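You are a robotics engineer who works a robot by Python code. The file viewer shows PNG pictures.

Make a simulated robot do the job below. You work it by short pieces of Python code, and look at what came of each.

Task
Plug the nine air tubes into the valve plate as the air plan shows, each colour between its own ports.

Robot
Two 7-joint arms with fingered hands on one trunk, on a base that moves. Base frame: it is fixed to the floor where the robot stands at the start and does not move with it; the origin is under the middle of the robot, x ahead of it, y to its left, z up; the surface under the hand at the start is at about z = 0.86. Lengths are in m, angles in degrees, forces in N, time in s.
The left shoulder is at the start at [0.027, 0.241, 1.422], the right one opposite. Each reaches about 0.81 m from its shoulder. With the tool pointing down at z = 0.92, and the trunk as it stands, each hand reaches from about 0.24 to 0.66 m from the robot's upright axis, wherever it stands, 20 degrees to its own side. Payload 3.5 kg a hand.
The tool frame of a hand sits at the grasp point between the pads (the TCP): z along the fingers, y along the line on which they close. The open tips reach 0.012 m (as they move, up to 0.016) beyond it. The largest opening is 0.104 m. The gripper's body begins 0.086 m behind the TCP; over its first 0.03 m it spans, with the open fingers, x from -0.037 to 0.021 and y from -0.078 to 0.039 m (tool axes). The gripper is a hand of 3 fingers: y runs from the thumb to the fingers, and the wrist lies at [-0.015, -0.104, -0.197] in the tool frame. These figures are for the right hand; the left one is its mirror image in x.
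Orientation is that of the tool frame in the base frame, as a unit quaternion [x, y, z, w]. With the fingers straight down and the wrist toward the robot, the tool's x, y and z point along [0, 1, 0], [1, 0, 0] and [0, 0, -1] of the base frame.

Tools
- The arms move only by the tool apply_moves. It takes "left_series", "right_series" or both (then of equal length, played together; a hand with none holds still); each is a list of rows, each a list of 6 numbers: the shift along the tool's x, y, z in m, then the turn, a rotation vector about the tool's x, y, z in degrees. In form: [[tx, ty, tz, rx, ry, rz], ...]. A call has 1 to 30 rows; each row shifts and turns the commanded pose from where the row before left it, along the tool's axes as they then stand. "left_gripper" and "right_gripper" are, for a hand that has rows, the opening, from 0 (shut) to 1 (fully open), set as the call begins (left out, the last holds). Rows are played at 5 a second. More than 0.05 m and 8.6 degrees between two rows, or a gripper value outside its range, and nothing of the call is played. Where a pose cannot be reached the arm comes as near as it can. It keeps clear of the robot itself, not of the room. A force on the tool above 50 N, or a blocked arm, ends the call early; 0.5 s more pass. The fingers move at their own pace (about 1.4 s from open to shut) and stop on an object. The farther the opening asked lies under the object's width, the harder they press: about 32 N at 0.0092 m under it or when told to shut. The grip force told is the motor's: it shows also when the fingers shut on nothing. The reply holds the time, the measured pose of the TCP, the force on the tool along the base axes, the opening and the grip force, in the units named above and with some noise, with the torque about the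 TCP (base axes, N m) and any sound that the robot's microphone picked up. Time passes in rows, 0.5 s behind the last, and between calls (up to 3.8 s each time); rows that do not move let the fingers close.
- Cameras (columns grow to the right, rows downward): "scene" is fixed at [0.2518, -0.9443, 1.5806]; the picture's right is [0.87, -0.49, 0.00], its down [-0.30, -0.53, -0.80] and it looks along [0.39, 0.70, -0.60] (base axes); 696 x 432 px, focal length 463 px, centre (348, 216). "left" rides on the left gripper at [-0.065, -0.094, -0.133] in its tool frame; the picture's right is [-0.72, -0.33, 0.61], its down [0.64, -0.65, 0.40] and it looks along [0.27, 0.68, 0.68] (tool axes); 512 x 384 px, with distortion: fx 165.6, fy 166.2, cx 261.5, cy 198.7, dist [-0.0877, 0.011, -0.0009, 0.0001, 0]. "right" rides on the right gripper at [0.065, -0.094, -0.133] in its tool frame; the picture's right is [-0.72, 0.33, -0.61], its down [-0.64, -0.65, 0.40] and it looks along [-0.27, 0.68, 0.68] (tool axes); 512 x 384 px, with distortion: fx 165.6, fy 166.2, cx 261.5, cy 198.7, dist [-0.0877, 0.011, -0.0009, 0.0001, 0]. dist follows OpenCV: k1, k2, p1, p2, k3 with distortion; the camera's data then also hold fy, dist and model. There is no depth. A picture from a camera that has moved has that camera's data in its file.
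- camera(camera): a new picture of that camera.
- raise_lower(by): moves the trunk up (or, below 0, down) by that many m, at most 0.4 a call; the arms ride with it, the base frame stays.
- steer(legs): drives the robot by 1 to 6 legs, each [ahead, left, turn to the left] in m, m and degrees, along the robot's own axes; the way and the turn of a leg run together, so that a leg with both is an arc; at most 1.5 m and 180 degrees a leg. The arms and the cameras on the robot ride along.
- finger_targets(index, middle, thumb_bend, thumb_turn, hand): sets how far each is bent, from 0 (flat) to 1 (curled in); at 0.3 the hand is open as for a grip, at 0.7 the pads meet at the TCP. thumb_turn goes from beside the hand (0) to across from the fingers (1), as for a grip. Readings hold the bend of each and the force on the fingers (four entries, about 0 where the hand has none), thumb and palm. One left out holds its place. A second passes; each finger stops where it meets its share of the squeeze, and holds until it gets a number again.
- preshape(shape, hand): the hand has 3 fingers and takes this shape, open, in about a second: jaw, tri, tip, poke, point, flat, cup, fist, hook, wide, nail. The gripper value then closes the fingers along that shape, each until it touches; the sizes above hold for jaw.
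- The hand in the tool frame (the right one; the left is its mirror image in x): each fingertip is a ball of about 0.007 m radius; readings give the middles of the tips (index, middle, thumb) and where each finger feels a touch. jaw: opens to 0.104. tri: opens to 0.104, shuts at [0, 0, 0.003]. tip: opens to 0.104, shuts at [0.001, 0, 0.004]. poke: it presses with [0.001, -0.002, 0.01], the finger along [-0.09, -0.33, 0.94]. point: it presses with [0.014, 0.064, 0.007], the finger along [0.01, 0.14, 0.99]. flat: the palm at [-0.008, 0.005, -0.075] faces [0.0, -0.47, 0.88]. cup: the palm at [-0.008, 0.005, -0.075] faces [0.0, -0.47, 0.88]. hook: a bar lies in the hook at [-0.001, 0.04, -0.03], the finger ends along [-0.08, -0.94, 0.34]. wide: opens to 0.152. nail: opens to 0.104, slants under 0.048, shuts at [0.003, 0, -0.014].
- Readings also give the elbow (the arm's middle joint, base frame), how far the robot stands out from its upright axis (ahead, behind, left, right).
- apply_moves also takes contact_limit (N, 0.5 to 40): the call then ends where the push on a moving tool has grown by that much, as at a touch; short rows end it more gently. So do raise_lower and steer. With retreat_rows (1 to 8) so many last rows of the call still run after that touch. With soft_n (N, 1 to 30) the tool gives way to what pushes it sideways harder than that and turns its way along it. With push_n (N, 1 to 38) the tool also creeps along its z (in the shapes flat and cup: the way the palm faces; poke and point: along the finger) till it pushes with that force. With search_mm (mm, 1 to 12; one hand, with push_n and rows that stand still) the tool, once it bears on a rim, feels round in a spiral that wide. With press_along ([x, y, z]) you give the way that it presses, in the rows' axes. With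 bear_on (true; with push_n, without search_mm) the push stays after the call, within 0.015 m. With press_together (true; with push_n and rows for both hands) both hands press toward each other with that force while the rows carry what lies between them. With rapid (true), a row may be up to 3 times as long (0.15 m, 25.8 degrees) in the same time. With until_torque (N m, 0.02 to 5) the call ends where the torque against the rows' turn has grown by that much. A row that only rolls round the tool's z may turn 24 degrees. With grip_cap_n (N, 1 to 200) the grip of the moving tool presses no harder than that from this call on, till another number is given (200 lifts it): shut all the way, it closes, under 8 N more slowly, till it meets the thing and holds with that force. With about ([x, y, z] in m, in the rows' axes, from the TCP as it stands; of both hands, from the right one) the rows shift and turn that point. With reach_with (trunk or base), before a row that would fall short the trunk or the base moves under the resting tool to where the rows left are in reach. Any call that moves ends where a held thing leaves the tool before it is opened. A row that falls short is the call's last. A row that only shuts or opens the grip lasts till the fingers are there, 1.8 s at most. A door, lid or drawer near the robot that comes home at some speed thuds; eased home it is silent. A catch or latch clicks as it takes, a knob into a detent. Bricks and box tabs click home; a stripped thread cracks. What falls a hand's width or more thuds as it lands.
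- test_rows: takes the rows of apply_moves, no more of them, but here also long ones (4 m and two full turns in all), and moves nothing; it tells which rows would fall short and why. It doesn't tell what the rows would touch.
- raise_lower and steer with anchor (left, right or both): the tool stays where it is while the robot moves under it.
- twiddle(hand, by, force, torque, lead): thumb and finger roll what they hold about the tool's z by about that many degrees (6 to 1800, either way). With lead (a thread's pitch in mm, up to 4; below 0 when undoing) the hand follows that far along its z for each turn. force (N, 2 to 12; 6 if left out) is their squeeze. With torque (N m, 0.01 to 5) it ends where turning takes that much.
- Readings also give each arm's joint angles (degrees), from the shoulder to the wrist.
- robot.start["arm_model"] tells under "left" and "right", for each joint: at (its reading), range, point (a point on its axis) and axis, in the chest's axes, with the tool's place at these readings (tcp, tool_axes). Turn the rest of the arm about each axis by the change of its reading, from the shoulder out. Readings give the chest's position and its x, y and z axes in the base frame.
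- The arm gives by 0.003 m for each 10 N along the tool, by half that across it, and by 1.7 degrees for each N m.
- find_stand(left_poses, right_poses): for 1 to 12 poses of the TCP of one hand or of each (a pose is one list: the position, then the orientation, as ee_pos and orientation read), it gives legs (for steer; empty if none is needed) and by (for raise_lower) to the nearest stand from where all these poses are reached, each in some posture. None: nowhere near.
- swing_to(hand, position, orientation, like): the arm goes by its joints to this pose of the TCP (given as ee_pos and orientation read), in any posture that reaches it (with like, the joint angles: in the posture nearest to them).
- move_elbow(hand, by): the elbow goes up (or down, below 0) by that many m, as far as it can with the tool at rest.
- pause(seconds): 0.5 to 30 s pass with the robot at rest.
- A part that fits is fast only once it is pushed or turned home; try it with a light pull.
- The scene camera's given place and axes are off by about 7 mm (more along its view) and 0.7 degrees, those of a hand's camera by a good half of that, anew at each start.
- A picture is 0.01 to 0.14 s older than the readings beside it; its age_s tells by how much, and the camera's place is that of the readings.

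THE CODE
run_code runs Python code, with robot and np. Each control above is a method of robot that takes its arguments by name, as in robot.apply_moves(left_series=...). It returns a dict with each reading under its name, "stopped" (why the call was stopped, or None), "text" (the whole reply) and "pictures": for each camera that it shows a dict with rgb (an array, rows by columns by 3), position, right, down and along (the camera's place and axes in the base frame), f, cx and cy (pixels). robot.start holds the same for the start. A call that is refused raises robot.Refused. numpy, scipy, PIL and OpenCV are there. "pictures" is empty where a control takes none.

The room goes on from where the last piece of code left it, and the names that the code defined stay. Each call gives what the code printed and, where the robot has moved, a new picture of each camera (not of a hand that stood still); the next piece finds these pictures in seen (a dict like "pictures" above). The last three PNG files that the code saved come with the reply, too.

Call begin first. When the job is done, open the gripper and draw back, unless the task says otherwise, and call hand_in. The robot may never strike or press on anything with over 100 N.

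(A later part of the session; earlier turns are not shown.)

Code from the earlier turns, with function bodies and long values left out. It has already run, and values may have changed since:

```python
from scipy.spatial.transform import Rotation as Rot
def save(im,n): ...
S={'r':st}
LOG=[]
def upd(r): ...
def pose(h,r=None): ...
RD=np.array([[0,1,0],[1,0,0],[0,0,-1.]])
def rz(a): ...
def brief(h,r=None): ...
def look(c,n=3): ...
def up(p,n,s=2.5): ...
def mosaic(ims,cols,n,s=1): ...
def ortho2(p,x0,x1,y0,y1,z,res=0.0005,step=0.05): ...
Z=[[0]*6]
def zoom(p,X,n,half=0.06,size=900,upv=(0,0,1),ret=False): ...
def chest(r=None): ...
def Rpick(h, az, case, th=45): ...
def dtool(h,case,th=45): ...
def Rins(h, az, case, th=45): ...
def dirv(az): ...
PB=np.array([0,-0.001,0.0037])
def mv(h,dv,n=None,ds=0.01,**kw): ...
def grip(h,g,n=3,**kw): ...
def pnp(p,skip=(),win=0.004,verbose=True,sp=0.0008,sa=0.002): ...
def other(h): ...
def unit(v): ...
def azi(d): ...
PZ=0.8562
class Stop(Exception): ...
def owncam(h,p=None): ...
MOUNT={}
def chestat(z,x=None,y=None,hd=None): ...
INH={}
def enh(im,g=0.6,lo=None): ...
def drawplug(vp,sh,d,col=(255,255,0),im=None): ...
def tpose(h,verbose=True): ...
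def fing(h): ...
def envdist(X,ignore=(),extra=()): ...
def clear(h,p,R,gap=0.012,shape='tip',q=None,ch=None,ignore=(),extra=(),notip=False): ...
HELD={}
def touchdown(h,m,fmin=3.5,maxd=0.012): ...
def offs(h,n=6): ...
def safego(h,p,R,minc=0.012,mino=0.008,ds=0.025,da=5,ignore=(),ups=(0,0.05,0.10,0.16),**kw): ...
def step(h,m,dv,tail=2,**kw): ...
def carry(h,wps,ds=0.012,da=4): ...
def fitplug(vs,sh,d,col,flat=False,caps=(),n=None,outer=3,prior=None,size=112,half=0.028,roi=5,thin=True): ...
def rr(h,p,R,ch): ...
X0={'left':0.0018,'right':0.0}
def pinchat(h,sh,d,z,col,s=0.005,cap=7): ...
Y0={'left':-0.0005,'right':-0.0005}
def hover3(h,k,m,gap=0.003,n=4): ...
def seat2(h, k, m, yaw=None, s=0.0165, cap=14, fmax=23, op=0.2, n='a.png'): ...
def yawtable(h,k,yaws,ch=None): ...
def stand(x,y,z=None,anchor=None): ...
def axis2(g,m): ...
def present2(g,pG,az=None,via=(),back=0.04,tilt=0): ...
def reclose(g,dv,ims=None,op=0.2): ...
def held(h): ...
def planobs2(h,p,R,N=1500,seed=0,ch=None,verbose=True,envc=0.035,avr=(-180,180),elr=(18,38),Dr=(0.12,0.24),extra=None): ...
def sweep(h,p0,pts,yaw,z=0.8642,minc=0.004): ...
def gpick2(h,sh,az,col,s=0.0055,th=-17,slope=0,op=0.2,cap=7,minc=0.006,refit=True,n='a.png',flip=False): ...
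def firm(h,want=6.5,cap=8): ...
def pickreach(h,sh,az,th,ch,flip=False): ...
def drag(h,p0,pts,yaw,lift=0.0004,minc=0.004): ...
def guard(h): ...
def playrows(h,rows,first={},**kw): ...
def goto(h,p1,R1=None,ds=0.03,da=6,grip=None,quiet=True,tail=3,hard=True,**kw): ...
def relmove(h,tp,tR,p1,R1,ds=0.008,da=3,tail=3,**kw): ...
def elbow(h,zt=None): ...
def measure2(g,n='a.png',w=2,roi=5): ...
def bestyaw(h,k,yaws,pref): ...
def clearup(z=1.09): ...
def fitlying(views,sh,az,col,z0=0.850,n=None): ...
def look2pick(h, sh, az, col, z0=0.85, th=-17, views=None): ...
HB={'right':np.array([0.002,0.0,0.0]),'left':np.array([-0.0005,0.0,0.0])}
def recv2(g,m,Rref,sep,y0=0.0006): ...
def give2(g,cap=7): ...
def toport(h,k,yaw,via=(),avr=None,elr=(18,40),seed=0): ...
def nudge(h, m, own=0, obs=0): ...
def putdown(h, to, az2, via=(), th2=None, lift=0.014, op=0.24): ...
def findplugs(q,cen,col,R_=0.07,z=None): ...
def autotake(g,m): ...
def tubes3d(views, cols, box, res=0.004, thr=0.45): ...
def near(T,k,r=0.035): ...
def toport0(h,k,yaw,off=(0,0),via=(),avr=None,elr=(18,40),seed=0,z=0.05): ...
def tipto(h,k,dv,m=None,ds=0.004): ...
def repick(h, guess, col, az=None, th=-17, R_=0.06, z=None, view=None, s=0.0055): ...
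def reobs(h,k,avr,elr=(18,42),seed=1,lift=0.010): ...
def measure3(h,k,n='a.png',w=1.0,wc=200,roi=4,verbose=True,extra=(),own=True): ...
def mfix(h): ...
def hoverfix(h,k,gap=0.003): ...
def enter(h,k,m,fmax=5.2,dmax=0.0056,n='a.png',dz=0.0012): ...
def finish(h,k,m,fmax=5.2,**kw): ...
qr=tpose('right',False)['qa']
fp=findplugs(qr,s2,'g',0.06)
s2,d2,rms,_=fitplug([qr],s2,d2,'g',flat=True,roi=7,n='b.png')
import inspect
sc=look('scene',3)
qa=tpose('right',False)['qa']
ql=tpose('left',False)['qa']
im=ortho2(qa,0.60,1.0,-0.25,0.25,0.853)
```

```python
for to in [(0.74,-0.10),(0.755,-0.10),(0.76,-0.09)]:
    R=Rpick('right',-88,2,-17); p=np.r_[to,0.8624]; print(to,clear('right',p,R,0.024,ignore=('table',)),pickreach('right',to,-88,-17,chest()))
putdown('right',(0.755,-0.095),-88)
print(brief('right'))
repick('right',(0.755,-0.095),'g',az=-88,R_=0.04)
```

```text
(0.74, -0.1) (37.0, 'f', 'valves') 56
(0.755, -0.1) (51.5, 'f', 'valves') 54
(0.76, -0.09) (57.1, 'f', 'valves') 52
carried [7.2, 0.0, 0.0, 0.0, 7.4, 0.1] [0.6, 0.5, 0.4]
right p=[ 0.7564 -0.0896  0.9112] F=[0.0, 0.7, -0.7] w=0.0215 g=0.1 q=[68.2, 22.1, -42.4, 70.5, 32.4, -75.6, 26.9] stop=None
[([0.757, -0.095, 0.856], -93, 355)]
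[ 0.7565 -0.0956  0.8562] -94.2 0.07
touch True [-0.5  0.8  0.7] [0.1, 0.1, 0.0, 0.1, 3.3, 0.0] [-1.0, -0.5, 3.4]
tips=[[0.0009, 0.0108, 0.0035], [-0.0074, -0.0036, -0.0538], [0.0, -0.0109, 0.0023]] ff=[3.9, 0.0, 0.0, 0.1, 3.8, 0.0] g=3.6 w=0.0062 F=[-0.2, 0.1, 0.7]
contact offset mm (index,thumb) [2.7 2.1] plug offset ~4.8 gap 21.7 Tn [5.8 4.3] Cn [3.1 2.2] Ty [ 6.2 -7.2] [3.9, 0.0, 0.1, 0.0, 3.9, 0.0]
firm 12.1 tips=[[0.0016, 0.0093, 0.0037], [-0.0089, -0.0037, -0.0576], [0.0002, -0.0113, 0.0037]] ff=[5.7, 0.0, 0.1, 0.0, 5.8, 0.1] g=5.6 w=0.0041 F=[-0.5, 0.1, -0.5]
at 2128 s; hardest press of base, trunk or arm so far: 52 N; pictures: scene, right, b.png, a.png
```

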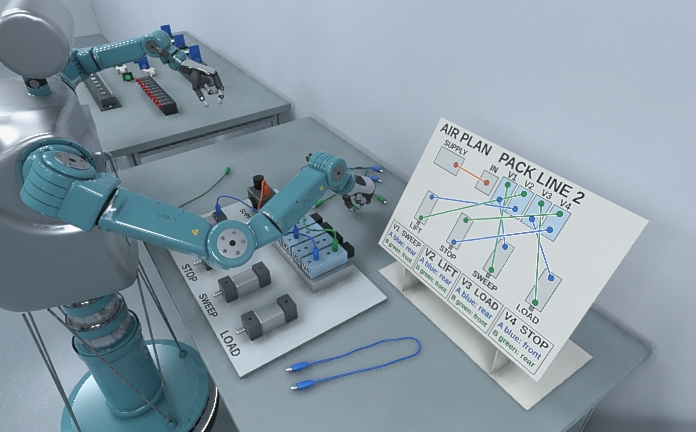

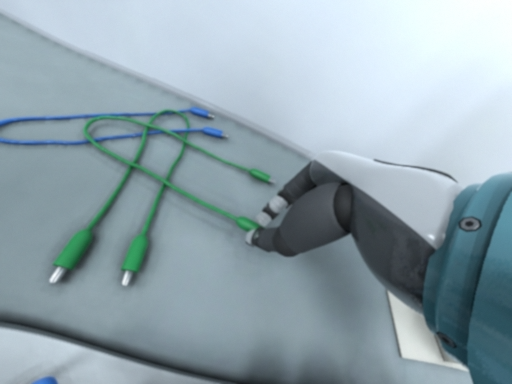

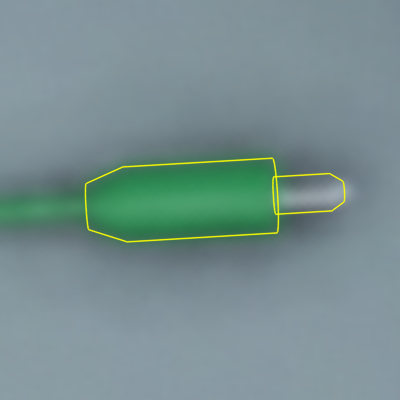

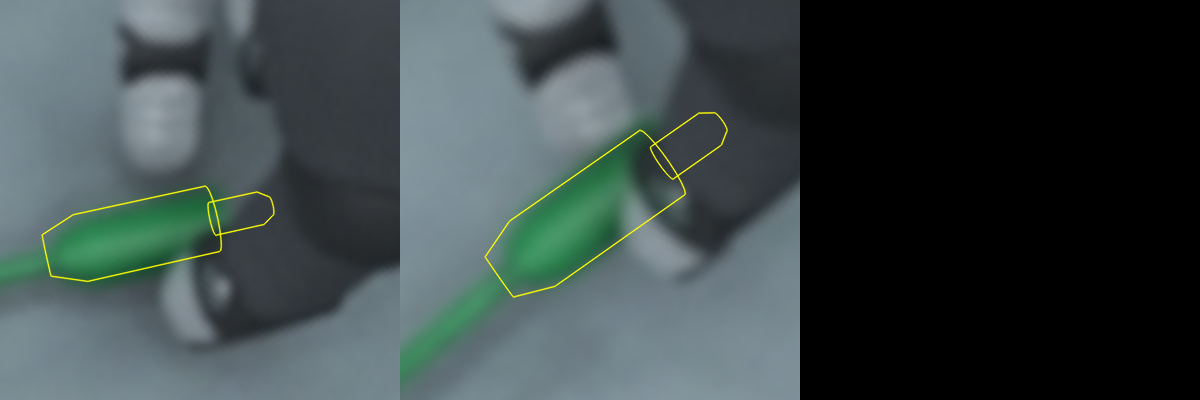

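```python
def hreach(g,pG,ch,az=None):
    h=other(g); sg=1 if g=='right' else -1; az=103*sg if az is None else az
    RG=Rins(g,az,2,0); pG=np.array(pG,float); d=RG@dtool(g,2,-17)
    Rref=rz(az+180)@RD; y=unit(Rref[:,1]-(Rref[:,1]@d)*d); R=np.stack([np.cross(y,d),y,d],1); p=pG+RG@PB-0.018*d
    return rr(g,pG,RG,ch),rr(h,p,R,ch),rr(h,p-0.075*d,R,ch)
for base in [(0.05,-0.10,1.25),(0.05,-0.18,1.25),(0.05,-0.25,1.25)]:
    ch=chestat(base[2],base[0],base[1]); print(base)
    for pG in [(0.56,-0.15,1.05),(0.62,-0.15,1.04),(0.60,-0.22,1.05),(0.66,-0.17,1.02)]:
        print('  ',pG,[(az,hreach('right',pG,ch,az)) for az in (103,85)])
    print('  V3B',yawtable('left','V3B',range(-120,31,15),ch))
```

```text
(0.05, -0.1, 1.25)
   (0.56, -0.15, 1.05) [(103, (45, 40, 51)), (85, (38, 42, 43))]
   (0.62, -0.15, 1.04) [(103, (37, 34, 37)), (85, (54, 25, 33))]
   (0.6, -0.22, 1.05) [(103, (44, 27, 36)), (85, (49, 19, 21))]
   (0.66, -0.17, 1.02) [(103, (29, 25, 29)), (85, (57, -1, -1))]
  V3B [(-120, -1, 4.5, 'V4B'), (-105, -1, 3.3, 'V4B'), (-90, 4, 6.4, 'V4B'), (-75, 15, 5.6, 'V4B'), (-60, 18, 5.2, 'V4B'), (-45, 19, 8.4, 'valves'), (-30, 17, 8.4, 'valves'), (-15, 14, 8.4, 'valves'), (0, 10, 8.4, 'valves'), (15, 4, 8.4, 'valves'), (30, -1, 8.4, 'valves')]
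(0.05, -0.18, 1.25)
   (0.56, -0.15, 1.05) [(103, (51, 46, 41)), (85, (40, 54, 52))]
   (0.62, -0.15, 1.04) [(103, (45, 44, 40)), (85, (51, 42, 41))]
   (0.6, -0.22, 1.05) [(103, (40, 38, 41)), (85, (47, 37, 40))]
   (0.66, -0.17, 1.02) [(103, (34, 35, 39)), (85, (49, -1, -1))]
  V3B [(-120, -1, 4.5, 'V4B'), (-105, 14, 3.3, 'V4B'), (-90, 24, 6.4, 'V4B'), (-75, 29, 5.6, 'V4B'), (-60, 31, 5.2, 'V4B'), (-45, 31, 8.4, 'valves'), (-30, 29, 8.4, 'valves'), (-15, 26, 8.4, 'valves'), (0, 22, 8.4, 'valves'), (15, 17, 8.4, 'valves'), (30, 12, 8.4, 'valves')]
(0.05, -0.25, 1.25)
   (0.56, -0.15, 1.05) [(103, (47, 43, 38)), (85, (32, 49, 42))]
   (0.62, -0.15, 1.04) [(103, (39, 41, 41)), (85, (42, 39, 33))]
   (0.6, -0.22, 1.05) [(103, (46, 45, 40)), (85, (49, 47, 45))]
   (0.66, -0.17, 1.02) [(103, (31, 47, 44)), (85, (37, -1, -1))]
  V3B [(-120, -1, 4.5, 'V4B'), (-105, 29, 3.3, 'V4B'), (-90, 35, 6.4, 'V4B'), (-75, 39, 5.6, 'V4B'), (-60, 47, 5.2, 'V4B'), (-45, 46, 8.4, 'valves'), (-30, 39, 8.4, 'valves'), (-15, 34, 8.4, 'valves'), (0, 25, 8.4, 'valves'), (15, 17, 8.4, 'valves'), (30, 11, 8.4, 'valves')]
at 2128 s; hardest press of base, trunk or arm so far: 52 N; pictures: none, as the robot has not moved
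```

```python
p_,R_=pose('right')
carry('right',[(np.array([0.73,-0.11,0.93]),R_)])
print(brief('left'))
stand(0.05,-0.21,1.25,anchor='right')
print(fing('right'),brief('left'),brief('right'))
```

```text
carried [5.6, 0.1, 0.0, 0.0, 5.9, 0.0] [-0.8, 0.6, 0.4]
left p=[0.5546 0.4222 1.0301] F=[0.0, 0.3, 0.4] w=0.025 g=0.1 q=[44.3, 80.8, -24.9, 117.6, 89.7, -56.8, 41.8] stop=None
trunk None
steer None [0.0537, -0.1411, 0.2]
[0.0893, -0.1441, 1.2481] [0.5355, 0.1623, 1.1099] [0.7299, -0.1122, 0.9295]
tips=[[0.0016, 0.0093, 0.0037], [-0.0078, -0.0028, -0.0587], [0.0011, -0.011, 0.0033]] ff=[6.1, 0.0, 0.0, 0.1, 6.0, 0.0] g=5.6 w=0.0048 F=[0.5, -0.5, -0.2] left p=[0.5355 0.1623 1.1099] F=[-0.2, -0.3, -0.9] w=0.025 g=0.0 q=[41.1, 71.1, -19.7, 112.7, 84.8, -65.6, 40.1] stop=None right p=[ 0.7299 -0.1122  0.9295] F=[0.5, -0.5, -0.2] w=0.0048 g=5.6 q=[66.9, -9.1, -43.3, 38.1, 20.7, -54.5, 46.7] stop=None
at 2138 s; hardest press of base, trunk or arm so far: 52 N; pictures: scene, right, left
```

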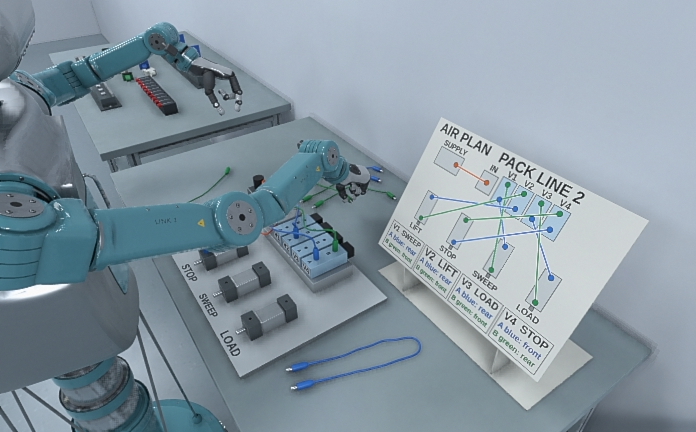

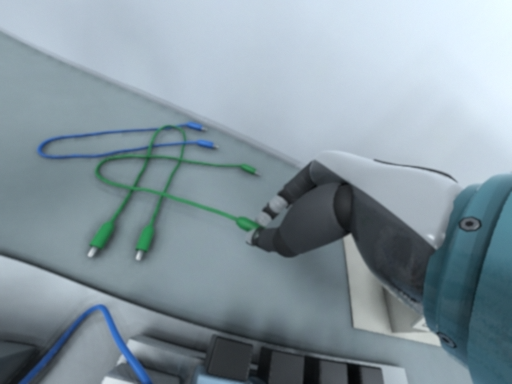

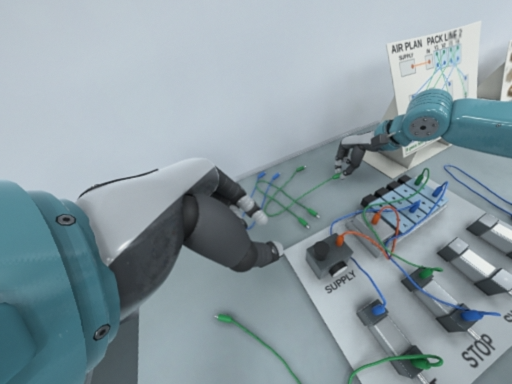

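```python
print(hreach('right',(0.62,-0.15,1.045),chest(),100))
R0=pose('right')[1]
m=present2('right',[0.62,-0.15,1.045],az=100,via=[(np.array([0.70,-0.12,1.00]),R0),(np.array([0.66,-0.14,1.035]),Rins('right',100,2,45))])
```

```text
(47, 39, 40)
carried [5.9, 0.0, 0.0, 0.1, 5.9, 0.0] [-0.8, 0.6, 0.2]
pnp 5 17 rms 0.17 giver frame [-4.3 -0.   3.3] [-0.89  -0.005 -0.457] off 3.1 | in receiver [ 1.9 -6.5 45.2] [0.002 0.175 0.985]
tips=[[0.0016, 0.0093, 0.0037], [-0.0078, -0.0028, -0.0587], [0.0011, -0.011, 0.0033]] ff=[5.8, 0.0, 0.0, 0.0, 5.9, 0.1] g=6.0 w=0.0048 F=[0.9, 0.8, 0.1]
at 2156 s; hardest press of base, trunk or arm so far: 52 N; pictures: scene, right, left, a.png
```

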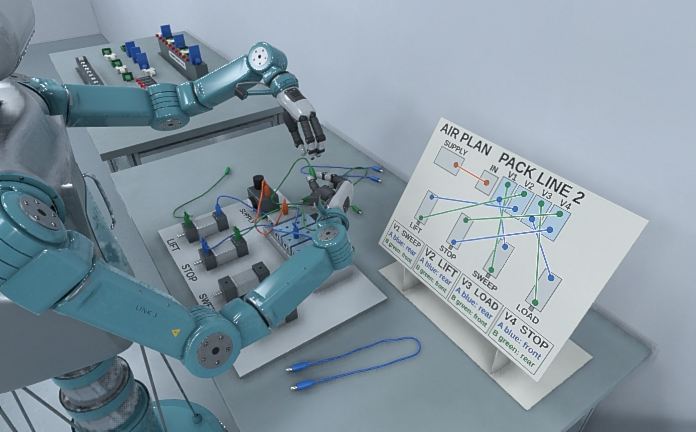

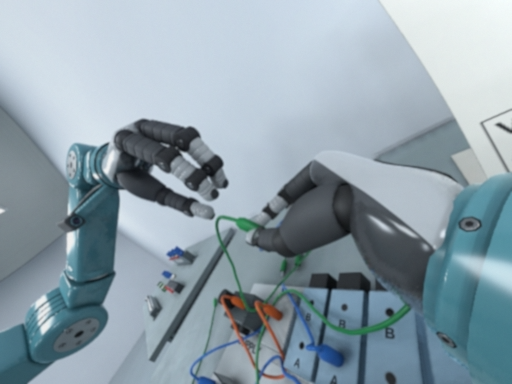

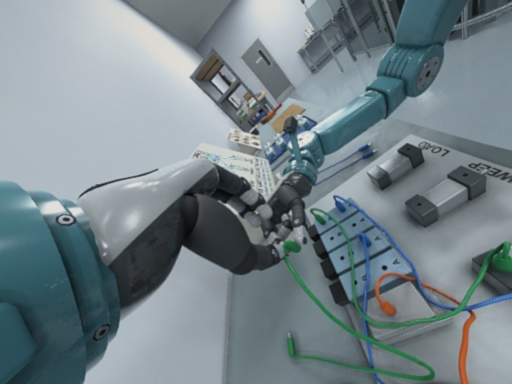

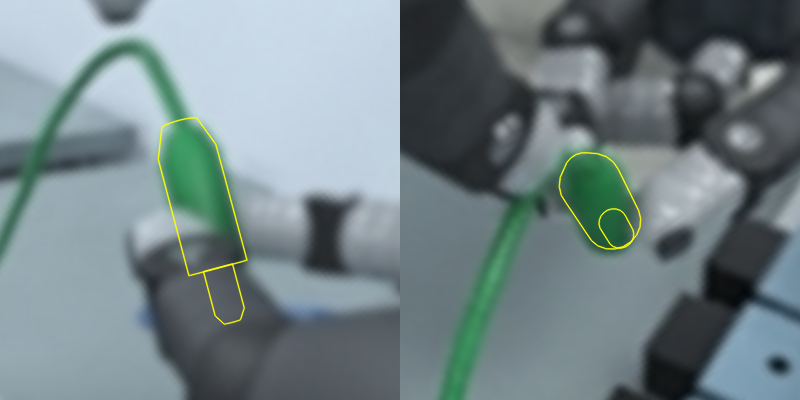

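```python
ok=autotake('right',m)
```

```text
pnp 5 15 rms 0.16 giver frame [-3.7 -0.1  3.9] [-0.87  -0.017 -0.493] off 4.0 | in receiver [ 3.2 -0.9 36.7] [-0.041  0.04   0.998]
at [-0.7  0.7 -0.3] ff [0.1, 0.0, 0.0, 0.1, 0.0, 0.0] [0.1, 0.1, 0.1, 0.0, 0.1, 0.0]
Traceback (most recent call last):
  File "code223", line 1, in <module>
    ok=autotake('right',m)
  File "code192", line 2, in autotake
    h=other(g); m,ims=take2(g,m,m['Rref'])
                      ~~~~~^^^^^^^^^^^^^^^
  File "code141", line 18, in take2
    if not held(g): mosaic(ims,4,n); raise Stop('giver lost it')
                                     ^^^^^^^^^^^^^^^^^^^^^^^^^^^
Stop: giver lost it
at 2165 s; hardest press of base, trunk or arm so far: 52 N; pictures: scene, right, left, a.png
```

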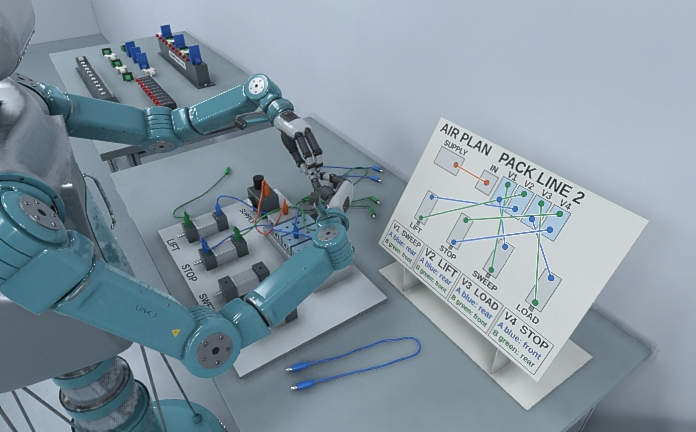

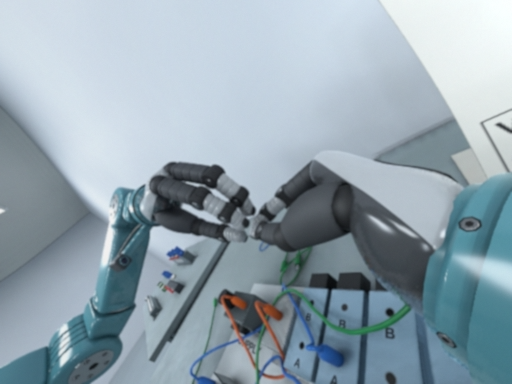

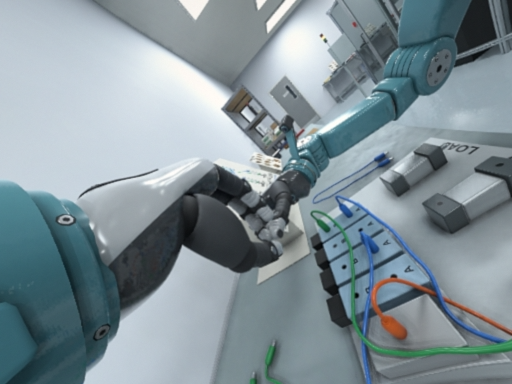

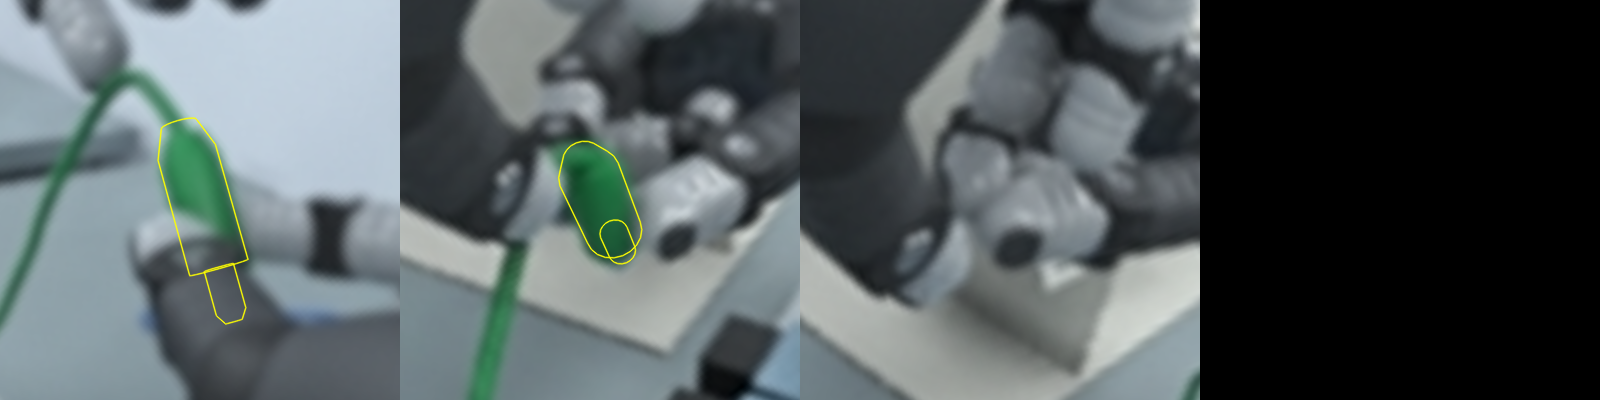

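```python
HELD.pop('right',None)
upd(robot.apply_moves(left_series=[[0,0,-0.015,0,0,0]]*5))
grip('right',0.2,grip_cap_n=200)
p_,R_=pose('right'); goto('right',p_-0.03*R_[:,2]+[0,0,0.04],R_,tail=0,hard=False)
p_,R_=pose('left'); safego('left',[0.55,0.08,1.13],Rins('left',-90,2,60))
safego('right',[0.72,-0.16,1.00],Rpick('right',-90,2,10))
qa=tpose('right',False)['qa']; up(qa,'b.png',2)
save(ortho2(qa,0.60,1.0,-0.25,0.25,0.853),'a.png')
```

```text
elbow up right 1.001 -> 1.0495 None
at 2180 s; hardest press of base, trunk or arm so far: 52 N; pictures: scene, right, left, b.png, a.png
```

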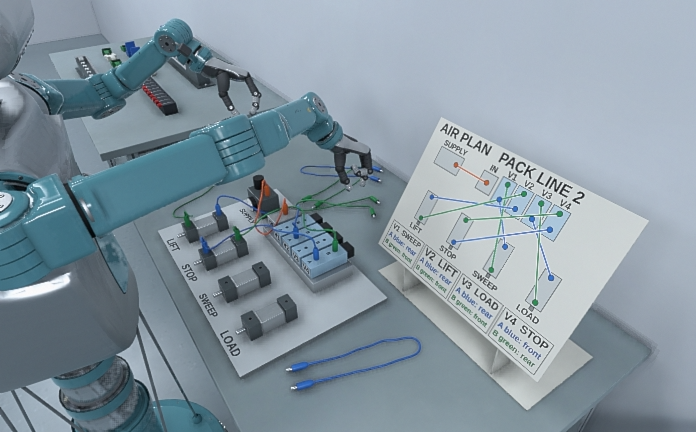

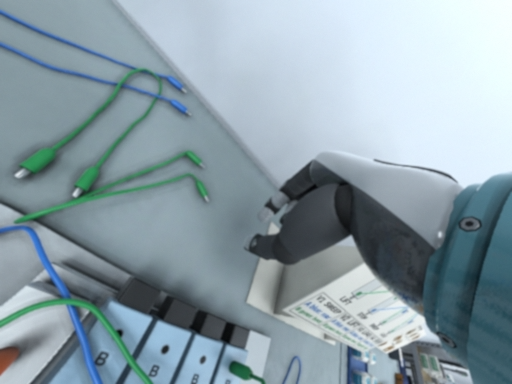

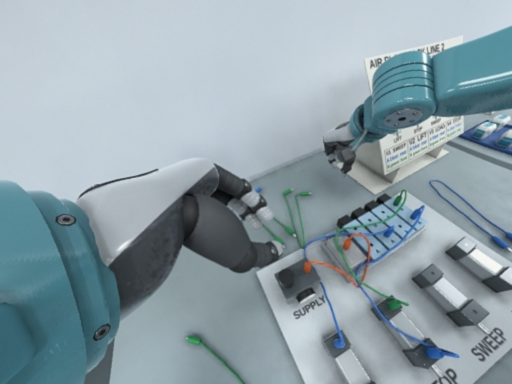

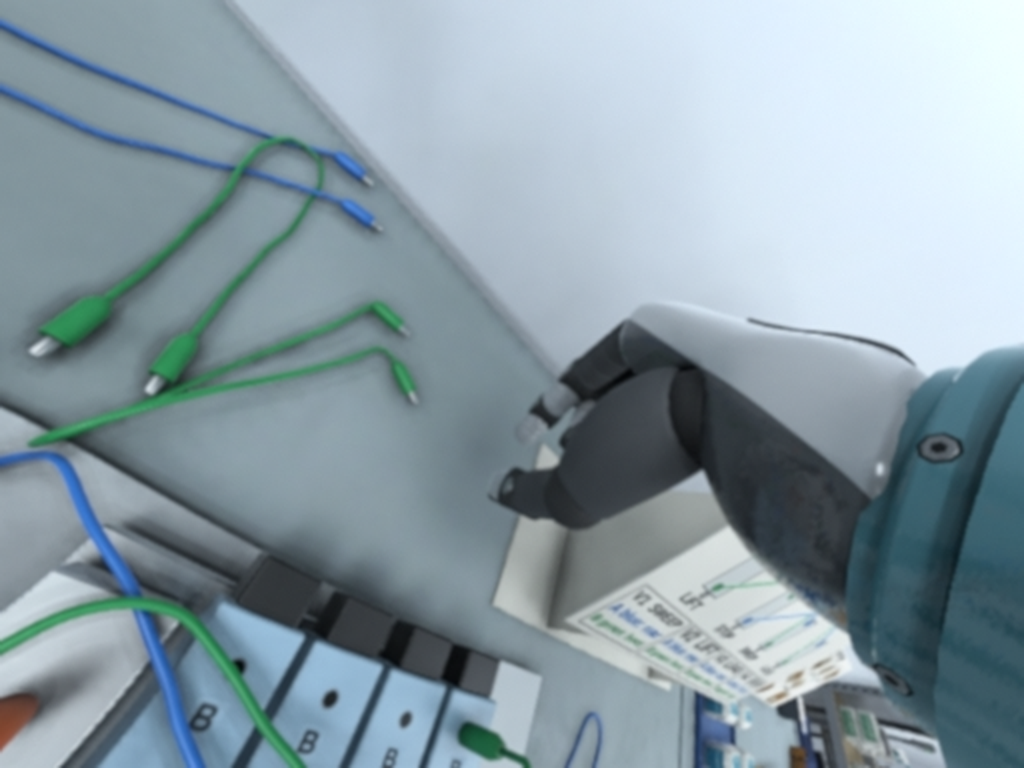

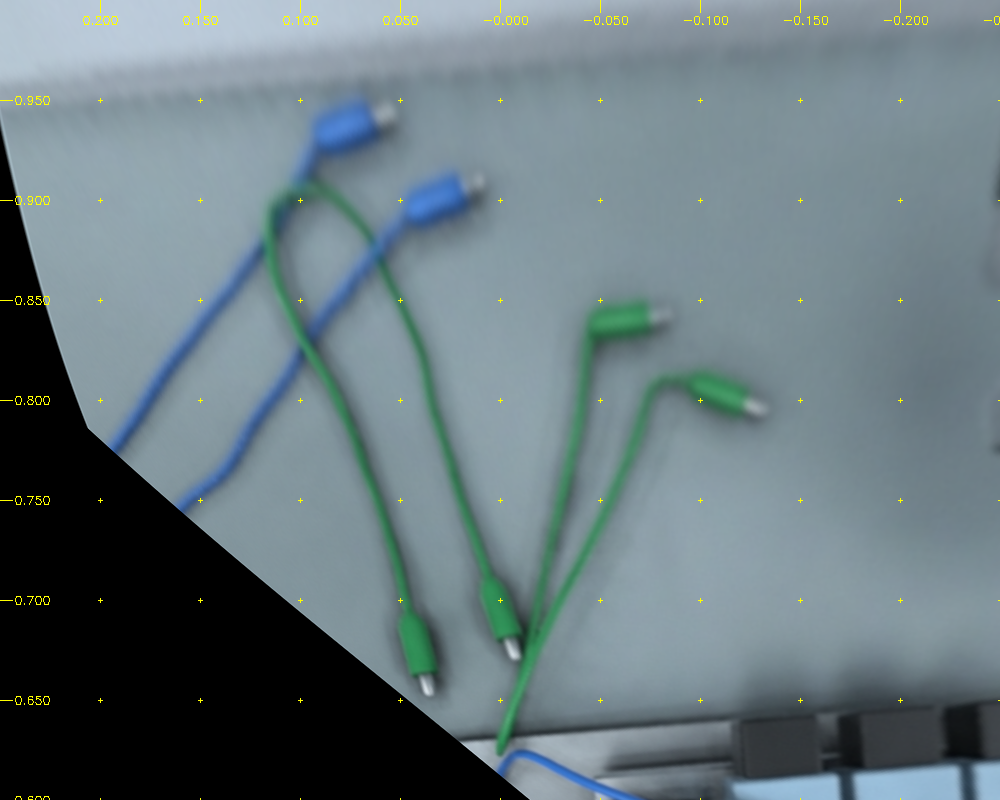

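```python
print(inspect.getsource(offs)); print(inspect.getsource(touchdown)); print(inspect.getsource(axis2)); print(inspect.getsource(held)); print(PB,X0,Y0,HB)
for op in (0.26,0.2,0.16,0.13,0.1,0.07):
    grip('right',op,3,grip_cap_n=200); print(op,S['r']['right_fingertips'],S['r']['right_opening'] if 'right_opening' in S['r'] else '')
grip('right',0.2,2)
print([k for k in S['r'].keys() if k.startswith('right')])
print(type(LOG),len(LOG))
```

```text
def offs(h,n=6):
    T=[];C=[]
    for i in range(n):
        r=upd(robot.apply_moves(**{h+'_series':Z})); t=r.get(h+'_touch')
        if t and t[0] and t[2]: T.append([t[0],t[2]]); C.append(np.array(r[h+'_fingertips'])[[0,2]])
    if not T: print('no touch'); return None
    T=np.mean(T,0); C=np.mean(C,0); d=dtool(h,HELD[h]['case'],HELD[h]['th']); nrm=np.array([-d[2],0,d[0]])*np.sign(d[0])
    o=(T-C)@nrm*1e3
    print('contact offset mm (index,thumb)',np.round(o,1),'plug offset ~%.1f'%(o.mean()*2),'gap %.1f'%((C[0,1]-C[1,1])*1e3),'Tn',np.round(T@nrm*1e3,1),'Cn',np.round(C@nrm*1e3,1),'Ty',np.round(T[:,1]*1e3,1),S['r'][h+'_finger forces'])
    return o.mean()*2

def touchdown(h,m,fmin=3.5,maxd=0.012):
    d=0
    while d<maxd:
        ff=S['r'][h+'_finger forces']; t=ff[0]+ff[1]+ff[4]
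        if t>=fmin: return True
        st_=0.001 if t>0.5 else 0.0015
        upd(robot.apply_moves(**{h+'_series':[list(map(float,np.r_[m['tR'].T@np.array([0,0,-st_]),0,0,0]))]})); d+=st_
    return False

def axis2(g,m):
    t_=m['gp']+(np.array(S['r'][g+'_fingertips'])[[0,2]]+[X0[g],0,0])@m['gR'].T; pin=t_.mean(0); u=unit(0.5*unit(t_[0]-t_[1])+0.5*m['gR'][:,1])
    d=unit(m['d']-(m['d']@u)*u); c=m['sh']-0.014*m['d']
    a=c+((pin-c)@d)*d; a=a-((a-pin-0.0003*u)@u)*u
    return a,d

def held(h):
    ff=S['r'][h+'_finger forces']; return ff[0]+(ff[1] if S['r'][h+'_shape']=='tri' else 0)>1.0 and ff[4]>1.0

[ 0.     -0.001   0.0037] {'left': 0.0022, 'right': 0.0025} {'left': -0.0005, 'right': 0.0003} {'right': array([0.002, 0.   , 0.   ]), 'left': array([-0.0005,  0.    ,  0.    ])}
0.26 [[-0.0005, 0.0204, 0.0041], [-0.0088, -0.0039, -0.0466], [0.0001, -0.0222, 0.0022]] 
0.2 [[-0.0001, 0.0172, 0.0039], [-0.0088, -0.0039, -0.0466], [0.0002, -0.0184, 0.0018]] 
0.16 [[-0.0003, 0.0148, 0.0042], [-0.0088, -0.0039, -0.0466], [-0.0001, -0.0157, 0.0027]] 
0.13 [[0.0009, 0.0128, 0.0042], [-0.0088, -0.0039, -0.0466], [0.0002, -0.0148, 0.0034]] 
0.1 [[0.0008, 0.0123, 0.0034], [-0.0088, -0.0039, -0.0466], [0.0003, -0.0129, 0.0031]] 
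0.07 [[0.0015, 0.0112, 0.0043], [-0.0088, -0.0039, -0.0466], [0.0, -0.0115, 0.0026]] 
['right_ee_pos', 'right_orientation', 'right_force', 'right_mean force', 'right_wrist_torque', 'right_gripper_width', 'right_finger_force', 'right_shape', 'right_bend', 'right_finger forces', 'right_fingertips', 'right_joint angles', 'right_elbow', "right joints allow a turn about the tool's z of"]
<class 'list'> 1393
at 2188 s; hardest press of base, trunk or arm so far: 52 N; pictures: scene
```

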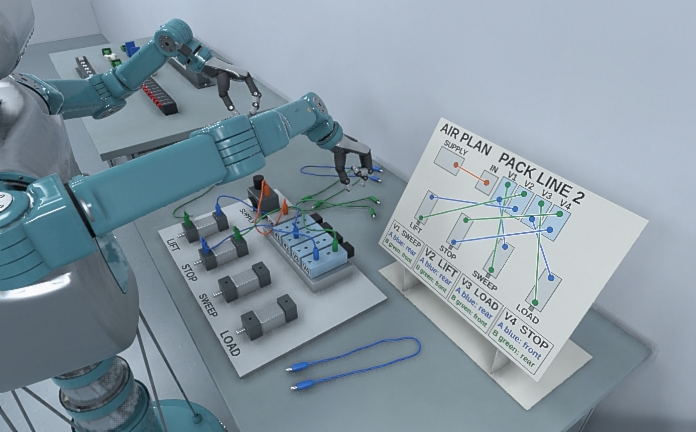

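```python
for h in ('left','right'):
    seg=[]
    for L in LOG+[None]:
        okk=L is not None and L.get(h+'_shape')=='tip' and h+'_finger forces' in L and L[h+'_finger forces'][0]>2 and L[h+'_finger forces'][4]>2 and L[h+'_gripper_width']>0.002
        if okk:
            t=L[h+'_fingertips']; seg.append((L['time'],L[h+'_finger forces'][4],(t[0][1]-t[2][1])*1e3,L[h+'_gripper_width']*1e3))
        elif seg:
            a=np.array(seg)
            if len(a)>3: print(h,'t %.0f-%.0f'%(a[0,0],a[-1,0]),'first F%.1f w%.1f'%(a[1,1],a[1,3]),'median F%.1f gap%.1f w%.1f'%tuple(np.median(a[:,1:],0)),'last F%.1f w%.1f'%(a[-1,1],a[-1,3]))
            seg=[]
```

```text
left t 133-153 first F16.1 w9.0 median F11.8 gap20.5 w8.9 last F11.9 w9.7
left t 176-333 first F2.7 w5.1 median F4.0 gap24.2 w7.7 last F19.3 w5.9
left t 430-437 first F2.3 w10.5 median F2.7 gap23.3 w10.3 last F2.7 w9.7
left t 507-519 first F4.3 w5.2 median F5.0 gap22.1 w3.2 last F5.0 w3.0
left t 529-583 first F11.0 w2.4 median F7.3 gap22.0 w2.4 last F22.6 w2.2
left t 648-654 first F5.0 w6.7 median F8.0 gap21.3 w6.1 last F8.2 w6.1
left t 675-700 first F2.9 w6.1 median F4.0 gap24.1 w3.8 last F5.7 w3.4
left t 1296-1336 first F5.3 w5.1 median F7.3 gap21.9 w5.1 last F8.0 w4.1
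left t 1412-1439 first F3.3 w8.1 median F5.3 gap21.9 w5.7 last F5.7 w5.7
left t 1533-1571 first F3.9 w6.1 median F5.6 gap21.3 w3.9 last F5.5 w3.9
left t 1646-1677 first F3.7 w5.1 median F4.9 gap22.6 w5.1 last F4.7 w6.3
left t 1780-1788 first F5.1 w4.9 median F3.6 gap20.8 w7.3 last F3.7 w4.6
left t 1804-1838 first F3.3 w4.0 median F5.5 gap21.7 w4.0 last F6.2 w4.1
left t 1944-1977 first F2.9 w5.4 median F5.5 gap22.9 w5.4 last F5.6 w6.4
right t 745-780 first F5.0 w6.2 median F6.8 gap22.5 w4.6 last F7.0 w5.1
right t 926-1068 first F7.6 w7.6 median F7.8 gap21.8 w6.6 last F7.2 w6.4
right t 1119-1129 first F5.4 w9.0 median F5.4 gap22.7 w8.9 last F2.6 w8.1
right t 1145-1182 first F7.4 w3.6 median F7.7 gap22.0 w4.2 last F8.3 w4.2
right t 1212-1227 first F8.0 w2.9 median F8.0 gap22.5 w4.5 last F8.4 w4.5
right t 2104-2110 first F5.3 w2.9 median F7.4 gap22.6 w5.4 last F7.2 w5.4
right t 2124-2159 first F3.9 w6.2 median F5.9 gap20.3 w4.8 last F6.3 w4.8
at 2188 s; hardest press of base, trunk or arm so far: 52 N; pictures: none, as the robot has not moved
```

```python
def tgap(h,n=4):
    g=[];f=[]
    for i in range(n):
        r=upd(robot.apply_moves(**{h+'_series':Z})); t=r[h+'_fingertips']; g.append((t[0][1]-t[2][1])*1e3); f.append(r[h+'_finger forces'][4])
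    return round(float(np.mean(g)),1),round(float(np.mean(f)),1)
def gpick3(h,sh,az,col,s=0.0055,th=-17,slope=0,op=0.2,cap=7,minc=0.006,n='a.png',flip=False,roll=0,press=5.0):
    sh=np.array(sh,float); case=1 if flip else 2
    dvv=dirv(az)*np.cos(np.radians(slope))+[0,0,-np.sin(np.radians(slope))]
    R=Rpick(h,az,case,th); R=Rot.from_rotvec(dirv(az)*np.radians(roll)*np.sign((np.cross(dirv(az),R[:,1]))[2])*-1).as_matrix()@R   # roll>0 lowers the index side
    p=sh+[0,0,0.0025]-s*dirv(az)-R@(PB+[X0[h],0,0])
    if S['r'][h+'_shape']!='tip': upd(robot.preshape(shape='tip',hand=h))
    grip(h,op,grip_cap_n=200); ims=[]
    safego(h,p+[0,0,0.04],R,minc=minc)
    m=tpose(h,False); relmove(h,m['tp'],m['tR'],p+[0,0,0.014],R)
    m=tpose(h,False); relmove(h,m['tp'],m['tR'],p+[0,0,0.004],R,tail=2,ds=0.004)
    ok=touchdown(h,m,maxd=0.014); m=tpose(h,False); print('touch',ok,np.round((m['tp']-p)*1e3,1),S['r'][h+'_finger forces'],S['r'][h+'_force'])
    ims.append(drawplug(zoom(m['qa'],p,None,0.035,400),sh,dvv)); mosaic(ims,3,n)
    if m['tp'][2]-p[2]>0.0035 or not ok: raise Stop('stopped high')
    r=grip(h,0.0,8,grip_cap_n=2); print('light',r[h+'_finger forces'],r[h+'_mean force'])
    for i in range(4):
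        if r[h+'_mean force'][2]>press: break
        r=step(h,m,[0,0,-0.0008],tail=3)
    print('pressed',i,r[h+'_finger forces'],r[h+'_mean force'])
    grip(h,0.0,4,grip_cap_n=5); mv(h,[0,0,0.010],ds=0.003); grip(h,0.0,2,grip_cap_n=cap); print(fing(h))
    d=R.T@dvv; th2=np.degrees(np.arcsin(d[2])); d=dtool(h,case,th2); nrm=np.array([-d[2],0,d[0]])*np.sign(d[0])
    INH[h]=(PB+[X0[h],0,0]+s*d+0.0022*nrm,d); HELD[h]=dict(case=case,th=th2,col=col)
    ims.append(drawplug(zoom(owncam(h),PB-0.008*d,None,0.03,400,upv=(0,0,-1)),*INH[h])); mosaic(ims,3,n)
    if not held(h): raise Stop('not held')
    offs(h,3); print('gap,force',tgap(h))
fp=findplugs(qa,np.array([0.81,-0.10]),'g',0.07); print([(np.round(f[0],3).tolist(),round(f[1]),f[2]) for f in fp])
for base in [(0.075,0.116,1.17),(0.075,0.116,1.21),(0.075,0.05,1.2),(0.075,0.0,1.2),(0.075,-0.05,1.2)]:
    ch=chestat(base[2],base[0],base[1])
    print(base,[(th,pickreach('right',(0.80,-0.12),-112,th,ch)) for th in (-17,-10,0,14)],[(th,pickreach('right',(0.842,-0.075),-85,th,ch)) for th in (-17,0,14,25)])
```

```text
[([0.797, -0.12, 0.856], -112, 405), ([0.839, -0.072, 0.856], -78, 461)]
(0.075, 0.116, 1.17) [(-17, 47), (-10, 44), (0, 38), (14, 23)] [(-17, -1), (0, -1), (14, -1), (25, -1)]
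(0.075, 0.116, 1.21) [(-17, 41), (-10, 32), (0, 25), (14, -1)] [(-17, -1), (0, -1), (14, -1), (25, -1)]
(0.075, 0.05, 1.2) [(-17, 36), (-10, 27), (0, 21), (14, -1)] [(-17, -1), (0, -1), (14, -1), (25, -1)]
(0.075, 0.0, 1.2) [(-17, 25), (-10, 22), (0, -1), (14, -1)] [(-17, -1), (0, -1), (14, -1), (25, -1)]
(0.075, -0.05, 1.2) [(-17, 19), (-10, 10), (0, -1), (14, -1)] [(-17, -1), (0, -1), (14, -1), (25, -1)]
at 2188 s; hardest press of base, trunk or arm so far: 52 N; pictures: none, as the robot has not moved
```

```python
for hd in (0,15,30):
  for base in [(0.07,0.0,1.2),(0.07,-0.1,1.2),(0.07,0.1,1.2)]:
    ch=chestat(base[2],base[0],base[1],hd)
    print(hd,base,[(th,pickreach('right',(0.80,-0.12),-112,th,ch)) for th in (-17,)],[(th,pickreach('right',(0.84,-0.072),-80,th,ch)) for th in (-17,0,14)])
p_,R_=pose('right'); goto('right',[0.66,-0.22,1.08],R_,tail=0)
stand(0.072,0.05,1.20)
def lookfit(h,guess,col,az,R_=0.04,z=None,flip=False):
    guess=np.array(guess,float)
    if S['r'][h+'_shape']!='tip': upd(robot.preshape(shape='tip',hand=h))
    grip(h,0.2,grip_cap_n=200)
    R=Rpick(h,az,1 if flip else 2,-12); p=np.r_[guess[:2],(z or PZ)+0.06]+0.025*R[:,1]*np.array([1,1,0])+0.025*np.sign(MOUNT[h][0][0])*-R[:,0]*np.array([1,1,0])
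    safego(h,p,R); view=tpose(h,False)['qa']
    fp=findplugs(view,guess,col,R_,z); print('pnp',view['npnp'],[(np.round(f[0],3).tolist(),round(f[1]),f[2]) for f in fp])
    if not fp: raise Stop('none found')
    s2,d2,rms,_=fitplug([view],fp[0][0],dirv(fp[0][1]),col,flat=True,roi=7,n='b.png'); print(s2,round(azi(d2),1),round(rms,2))
    if rms>0.2 or np.linalg.norm(s2[:2]-guess[:2])>R_*0.8: raise Stop('bad fit')
    return s2,azi(d2)
s2,a2=lookfit('right',(0.797,-0.12),'g',-112)
gpick3('right',s2,a2,'g',roll=2)
```

```text
0 (0.07, 0.0, 1.2) [(-17, 24)] [(-17, -1), (0, -1), (14, -1)]
0 (0.07, -0.1, 1.2) [(-17, -1)] [(-17, -1), (0, -1), (14, -1)]
0 (0.07, 0.1, 1.2) [(-17, 40)] [(-17, -1), (0, -1), (14, -1)]
15 (0.07, 0.0, 1.2) [(-17, 50)] [(-17, 28), (0, 33), (14, 29)]
15 (0.07, -0.1, 1.2) [(-17, 39)] [(-17, -1), (0, -1), (14, -1)]
15 (0.07, 0.1, 1.2) [(-17, 57)] [(-17, 29), (0, 42), (14, 44)]
30 (0.07, 0.0, 1.2) [(-17, 50)] [(-17, 61), (0, 56), (14, 42)]
30 (0.07, -0.1, 1.2) [(-17, 37)] [(-17, 56), (0, 53), (14, 42)]
30 (0.07, 0.1, 1.2) [(-17, 56)] [(-17, 57), (0, 62), (14, 53)]
steer None [0.0721, 0.0468, 0.0]
trunk None
[0.1185, 0.0469, 1.1994] [0.5675, 0.2713, 1.0813] [0.6766, -0.0288, 1.0305]
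pnp 0 [([0.796, -0.123, 0.856], -111, 366)]
[ 0.7957 -0.1236  0.8562] -111.4 0.08
touch True [ 2.8 -0.3  0.3] [4.5, 0.0, 0.1, 0.0, 0.0, 0.0] [-0.1, -0.2, 4.7]
light [6.5, 0.1, 0.0, 0.1, 2.0, 0.0] [1.31, -0.68, 5.15]
pressed 0 [6.5, 0.1, 0.0, 0.1, 2.0, 0.0] [1.31, -0.68, 5.15]
tips=[[0.0007, 0.0116, 0.0041], [-0.0088, -0.0029, -0.0539], [0.0, -0.011, 0.0028]] ff=[2.7, 0.1, 0.1, 0.0, 2.7, 0.0] g=3.1 w=0.0077 F=[0.3, 0.3, -0.2]
contact offset mm (index,thumb) [1.7 1.8] plug offset ~3.4 gap 22.6 Tn [5.4 4.5] Cn [3.7 2.7] Ty [ 7.1 -5.1] [2.7, 0.0, 0.1, 0.2, 2.7, 0.1]
gap,force (22.6, 2.7)
at 2209 s; hardest press of base, trunk or arm so far: 52 N; pictures: scene, right, left, b.png, a.png
```

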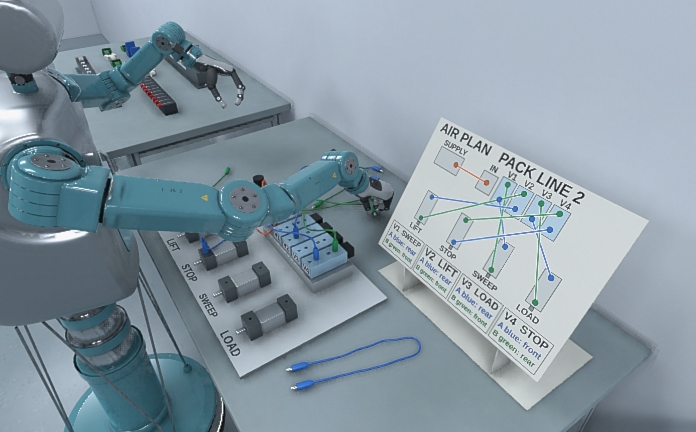

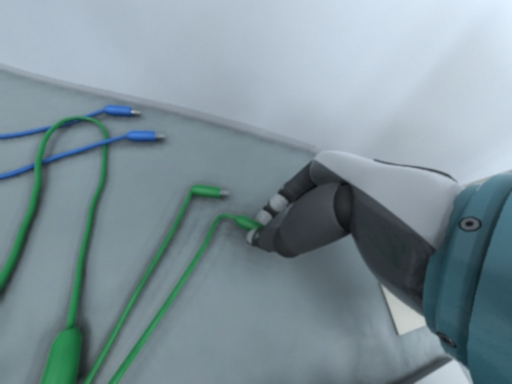

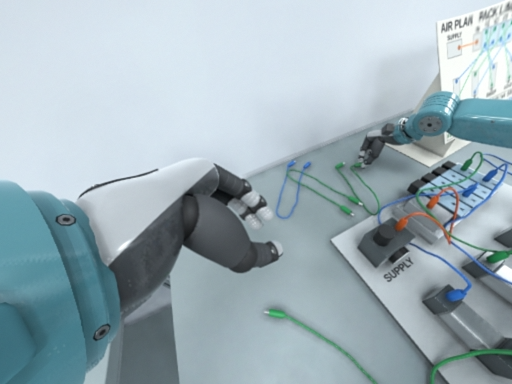

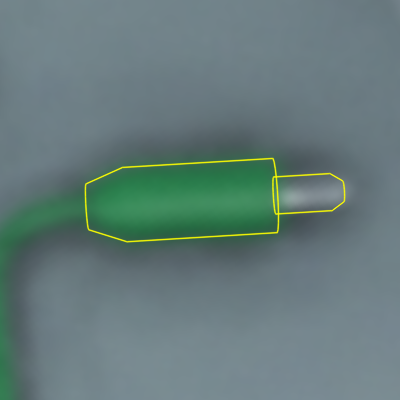

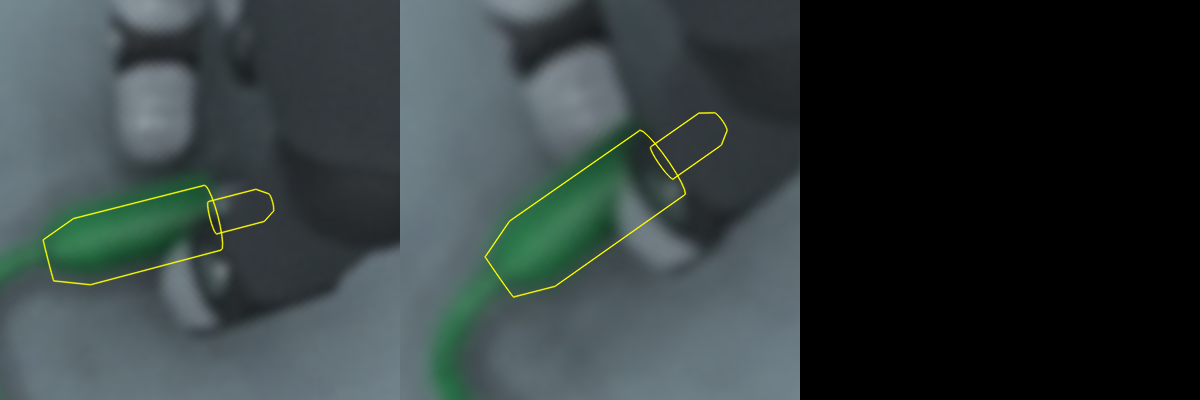

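```python
firm('right',want=6.0); print(tgap('right')); offs('right',5)
```

```text
firm 13.9 tips=[[0.0006, 0.0107, 0.0036], [-0.0084, -0.0021, -0.0575], [0.0008, -0.0113, 0.0029]] ff=[5.5, 0.1, 0.0, 0.0, 5.7, 0.0] g=6.2 w=0.007 F=[0.0, -0.8, -0.3]
(22.0, 5.7)
contact offset mm (index,thumb) [1.5 1.8] plug offset ~3.2 gap 21.4 Tn [4.7 4.3] Cn [3.3 2.5] Ty [ 6.9 -4.9] [5.9, 0.0, 0.0, 0.0, 6.0, 0.0]
at 2214 s; hardest press of base, trunk or arm so far: 52 N; pictures: scene
```

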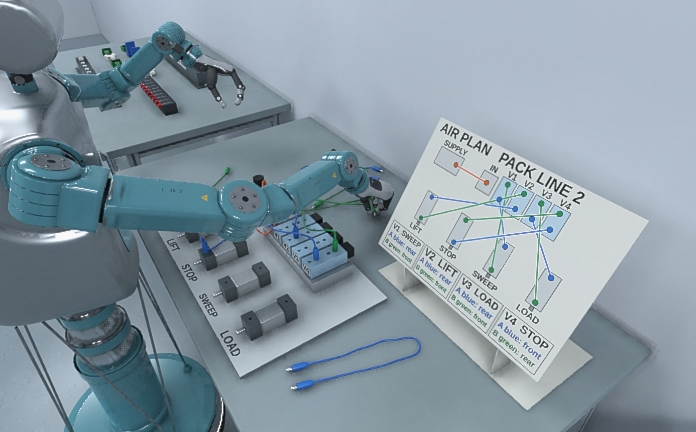

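```python
p_,R_=pose('right')
carry('right',[(np.array([0.76,-0.12,0.885]),R_),(np.array([0.71,-0.13,0.93]),R_)])
stand(0.05,-0.14,1.25,anchor='right')
print(tgap('right'))
for pG in [(0.58,-0.18,1.045),(0.62,-0.17,1.045),(0.60,-0.22,1.045)]:
    print('  ',pG,[(az,hreach('right',pG,chest(),az)) for az in (100,110,118,125)])
```

```text
carried [5.8, 0.0, 0.0, 0.0, 6.0, 0.0] [0.0, -0.7, 0.8]
trunk None
steer None [0.0482, -0.1397, -0.2]
[0.0845, -0.1423, 1.2487] [0.5467, 0.0809, 1.1293] [0.7113, -0.1319, 0.9297]
(21.6, 5.6)
   (0.58, -0.18, 1.045) [(100, (50, 40, 43)), (110, (39, 51, 44)), (118, (33, 47, 43)), (125, (32, 41, 38))]
   (0.62, -0.17, 1.045) [(100, (46, 36, 39)), (110, (30, 39, 50)), (118, (28, 49, 52)), (125, (-1, 49, 49))]
   (0.6, -0.22, 1.045) [(100, (43, 32, 35)), (110, (35, 42, 45)), (118, (34, 43, 45)), (125, (26, 41, 44))]
at 2225 s; hardest press of base, trunk or arm so far: 52 N; pictures: scene, right, left
```

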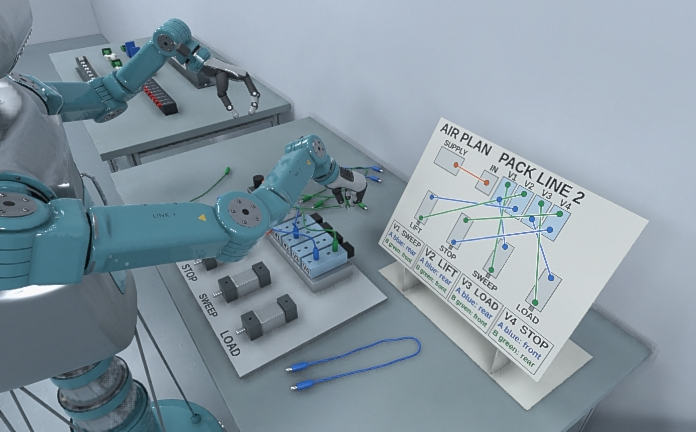

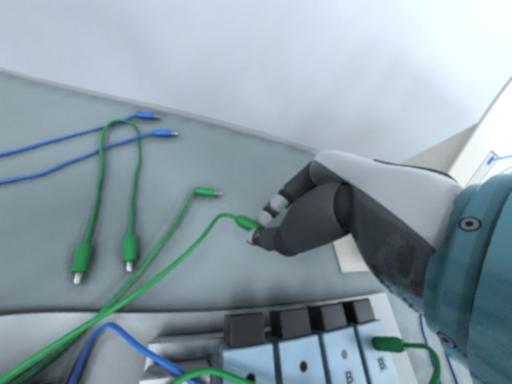

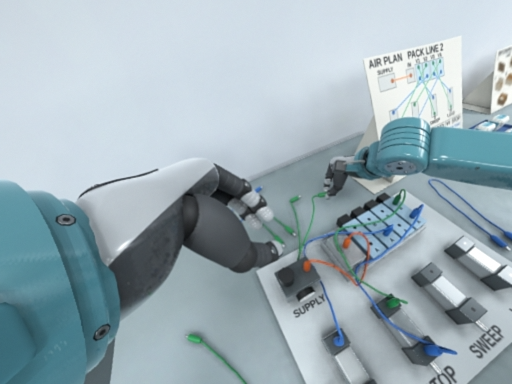

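```python
R0=pose('right')[1]
m=present2('right',[0.62,-0.17,1.045],az=100,via=[(np.array([0.69,-0.14,1.00]),R0),(np.array([0.66,-0.16,1.035]),Rins('right',100,2,45))],back=0.05)
print(tgap('right'))
qg=look('right',2); qr=look('left',2)
mosaic([enh(zoom(q,m['sh']+[0,0,0.03],None,0.07,600)['rgb']) for q in (pnp(qg,verbose=False)[0],pnp(qr,verbose=False)[0])],2,'b.png')
```

```text
carried [5.7, 0.0, 0.0, 0.0, 5.7, 0.0] [-0.4, -0.7, 0.1]
pnp 3 14 rms 0.18 giver frame [-3.6  1.7  4.4] [-0.937  0.056 -0.346] off 3.5 | in receiver [ 3.  -1.3 53.6] [0.062 0.062 0.996]
tips=[[0.001, 0.0114, 0.0037], [-0.0084, -0.0021, -0.0575], [-0.0001, -0.0105, 0.0024]] ff=[5.6, 0.0, 0.1, 0.1, 5.6, 0.0] g=6.2 w=0.0065 F=[0.0, 0.5, -1.0]
(21.9, 5.7)
at 2241 s; hardest press of base, trunk or arm so far: 52 N; pictures: scene, right, left, a.png, b.png
```

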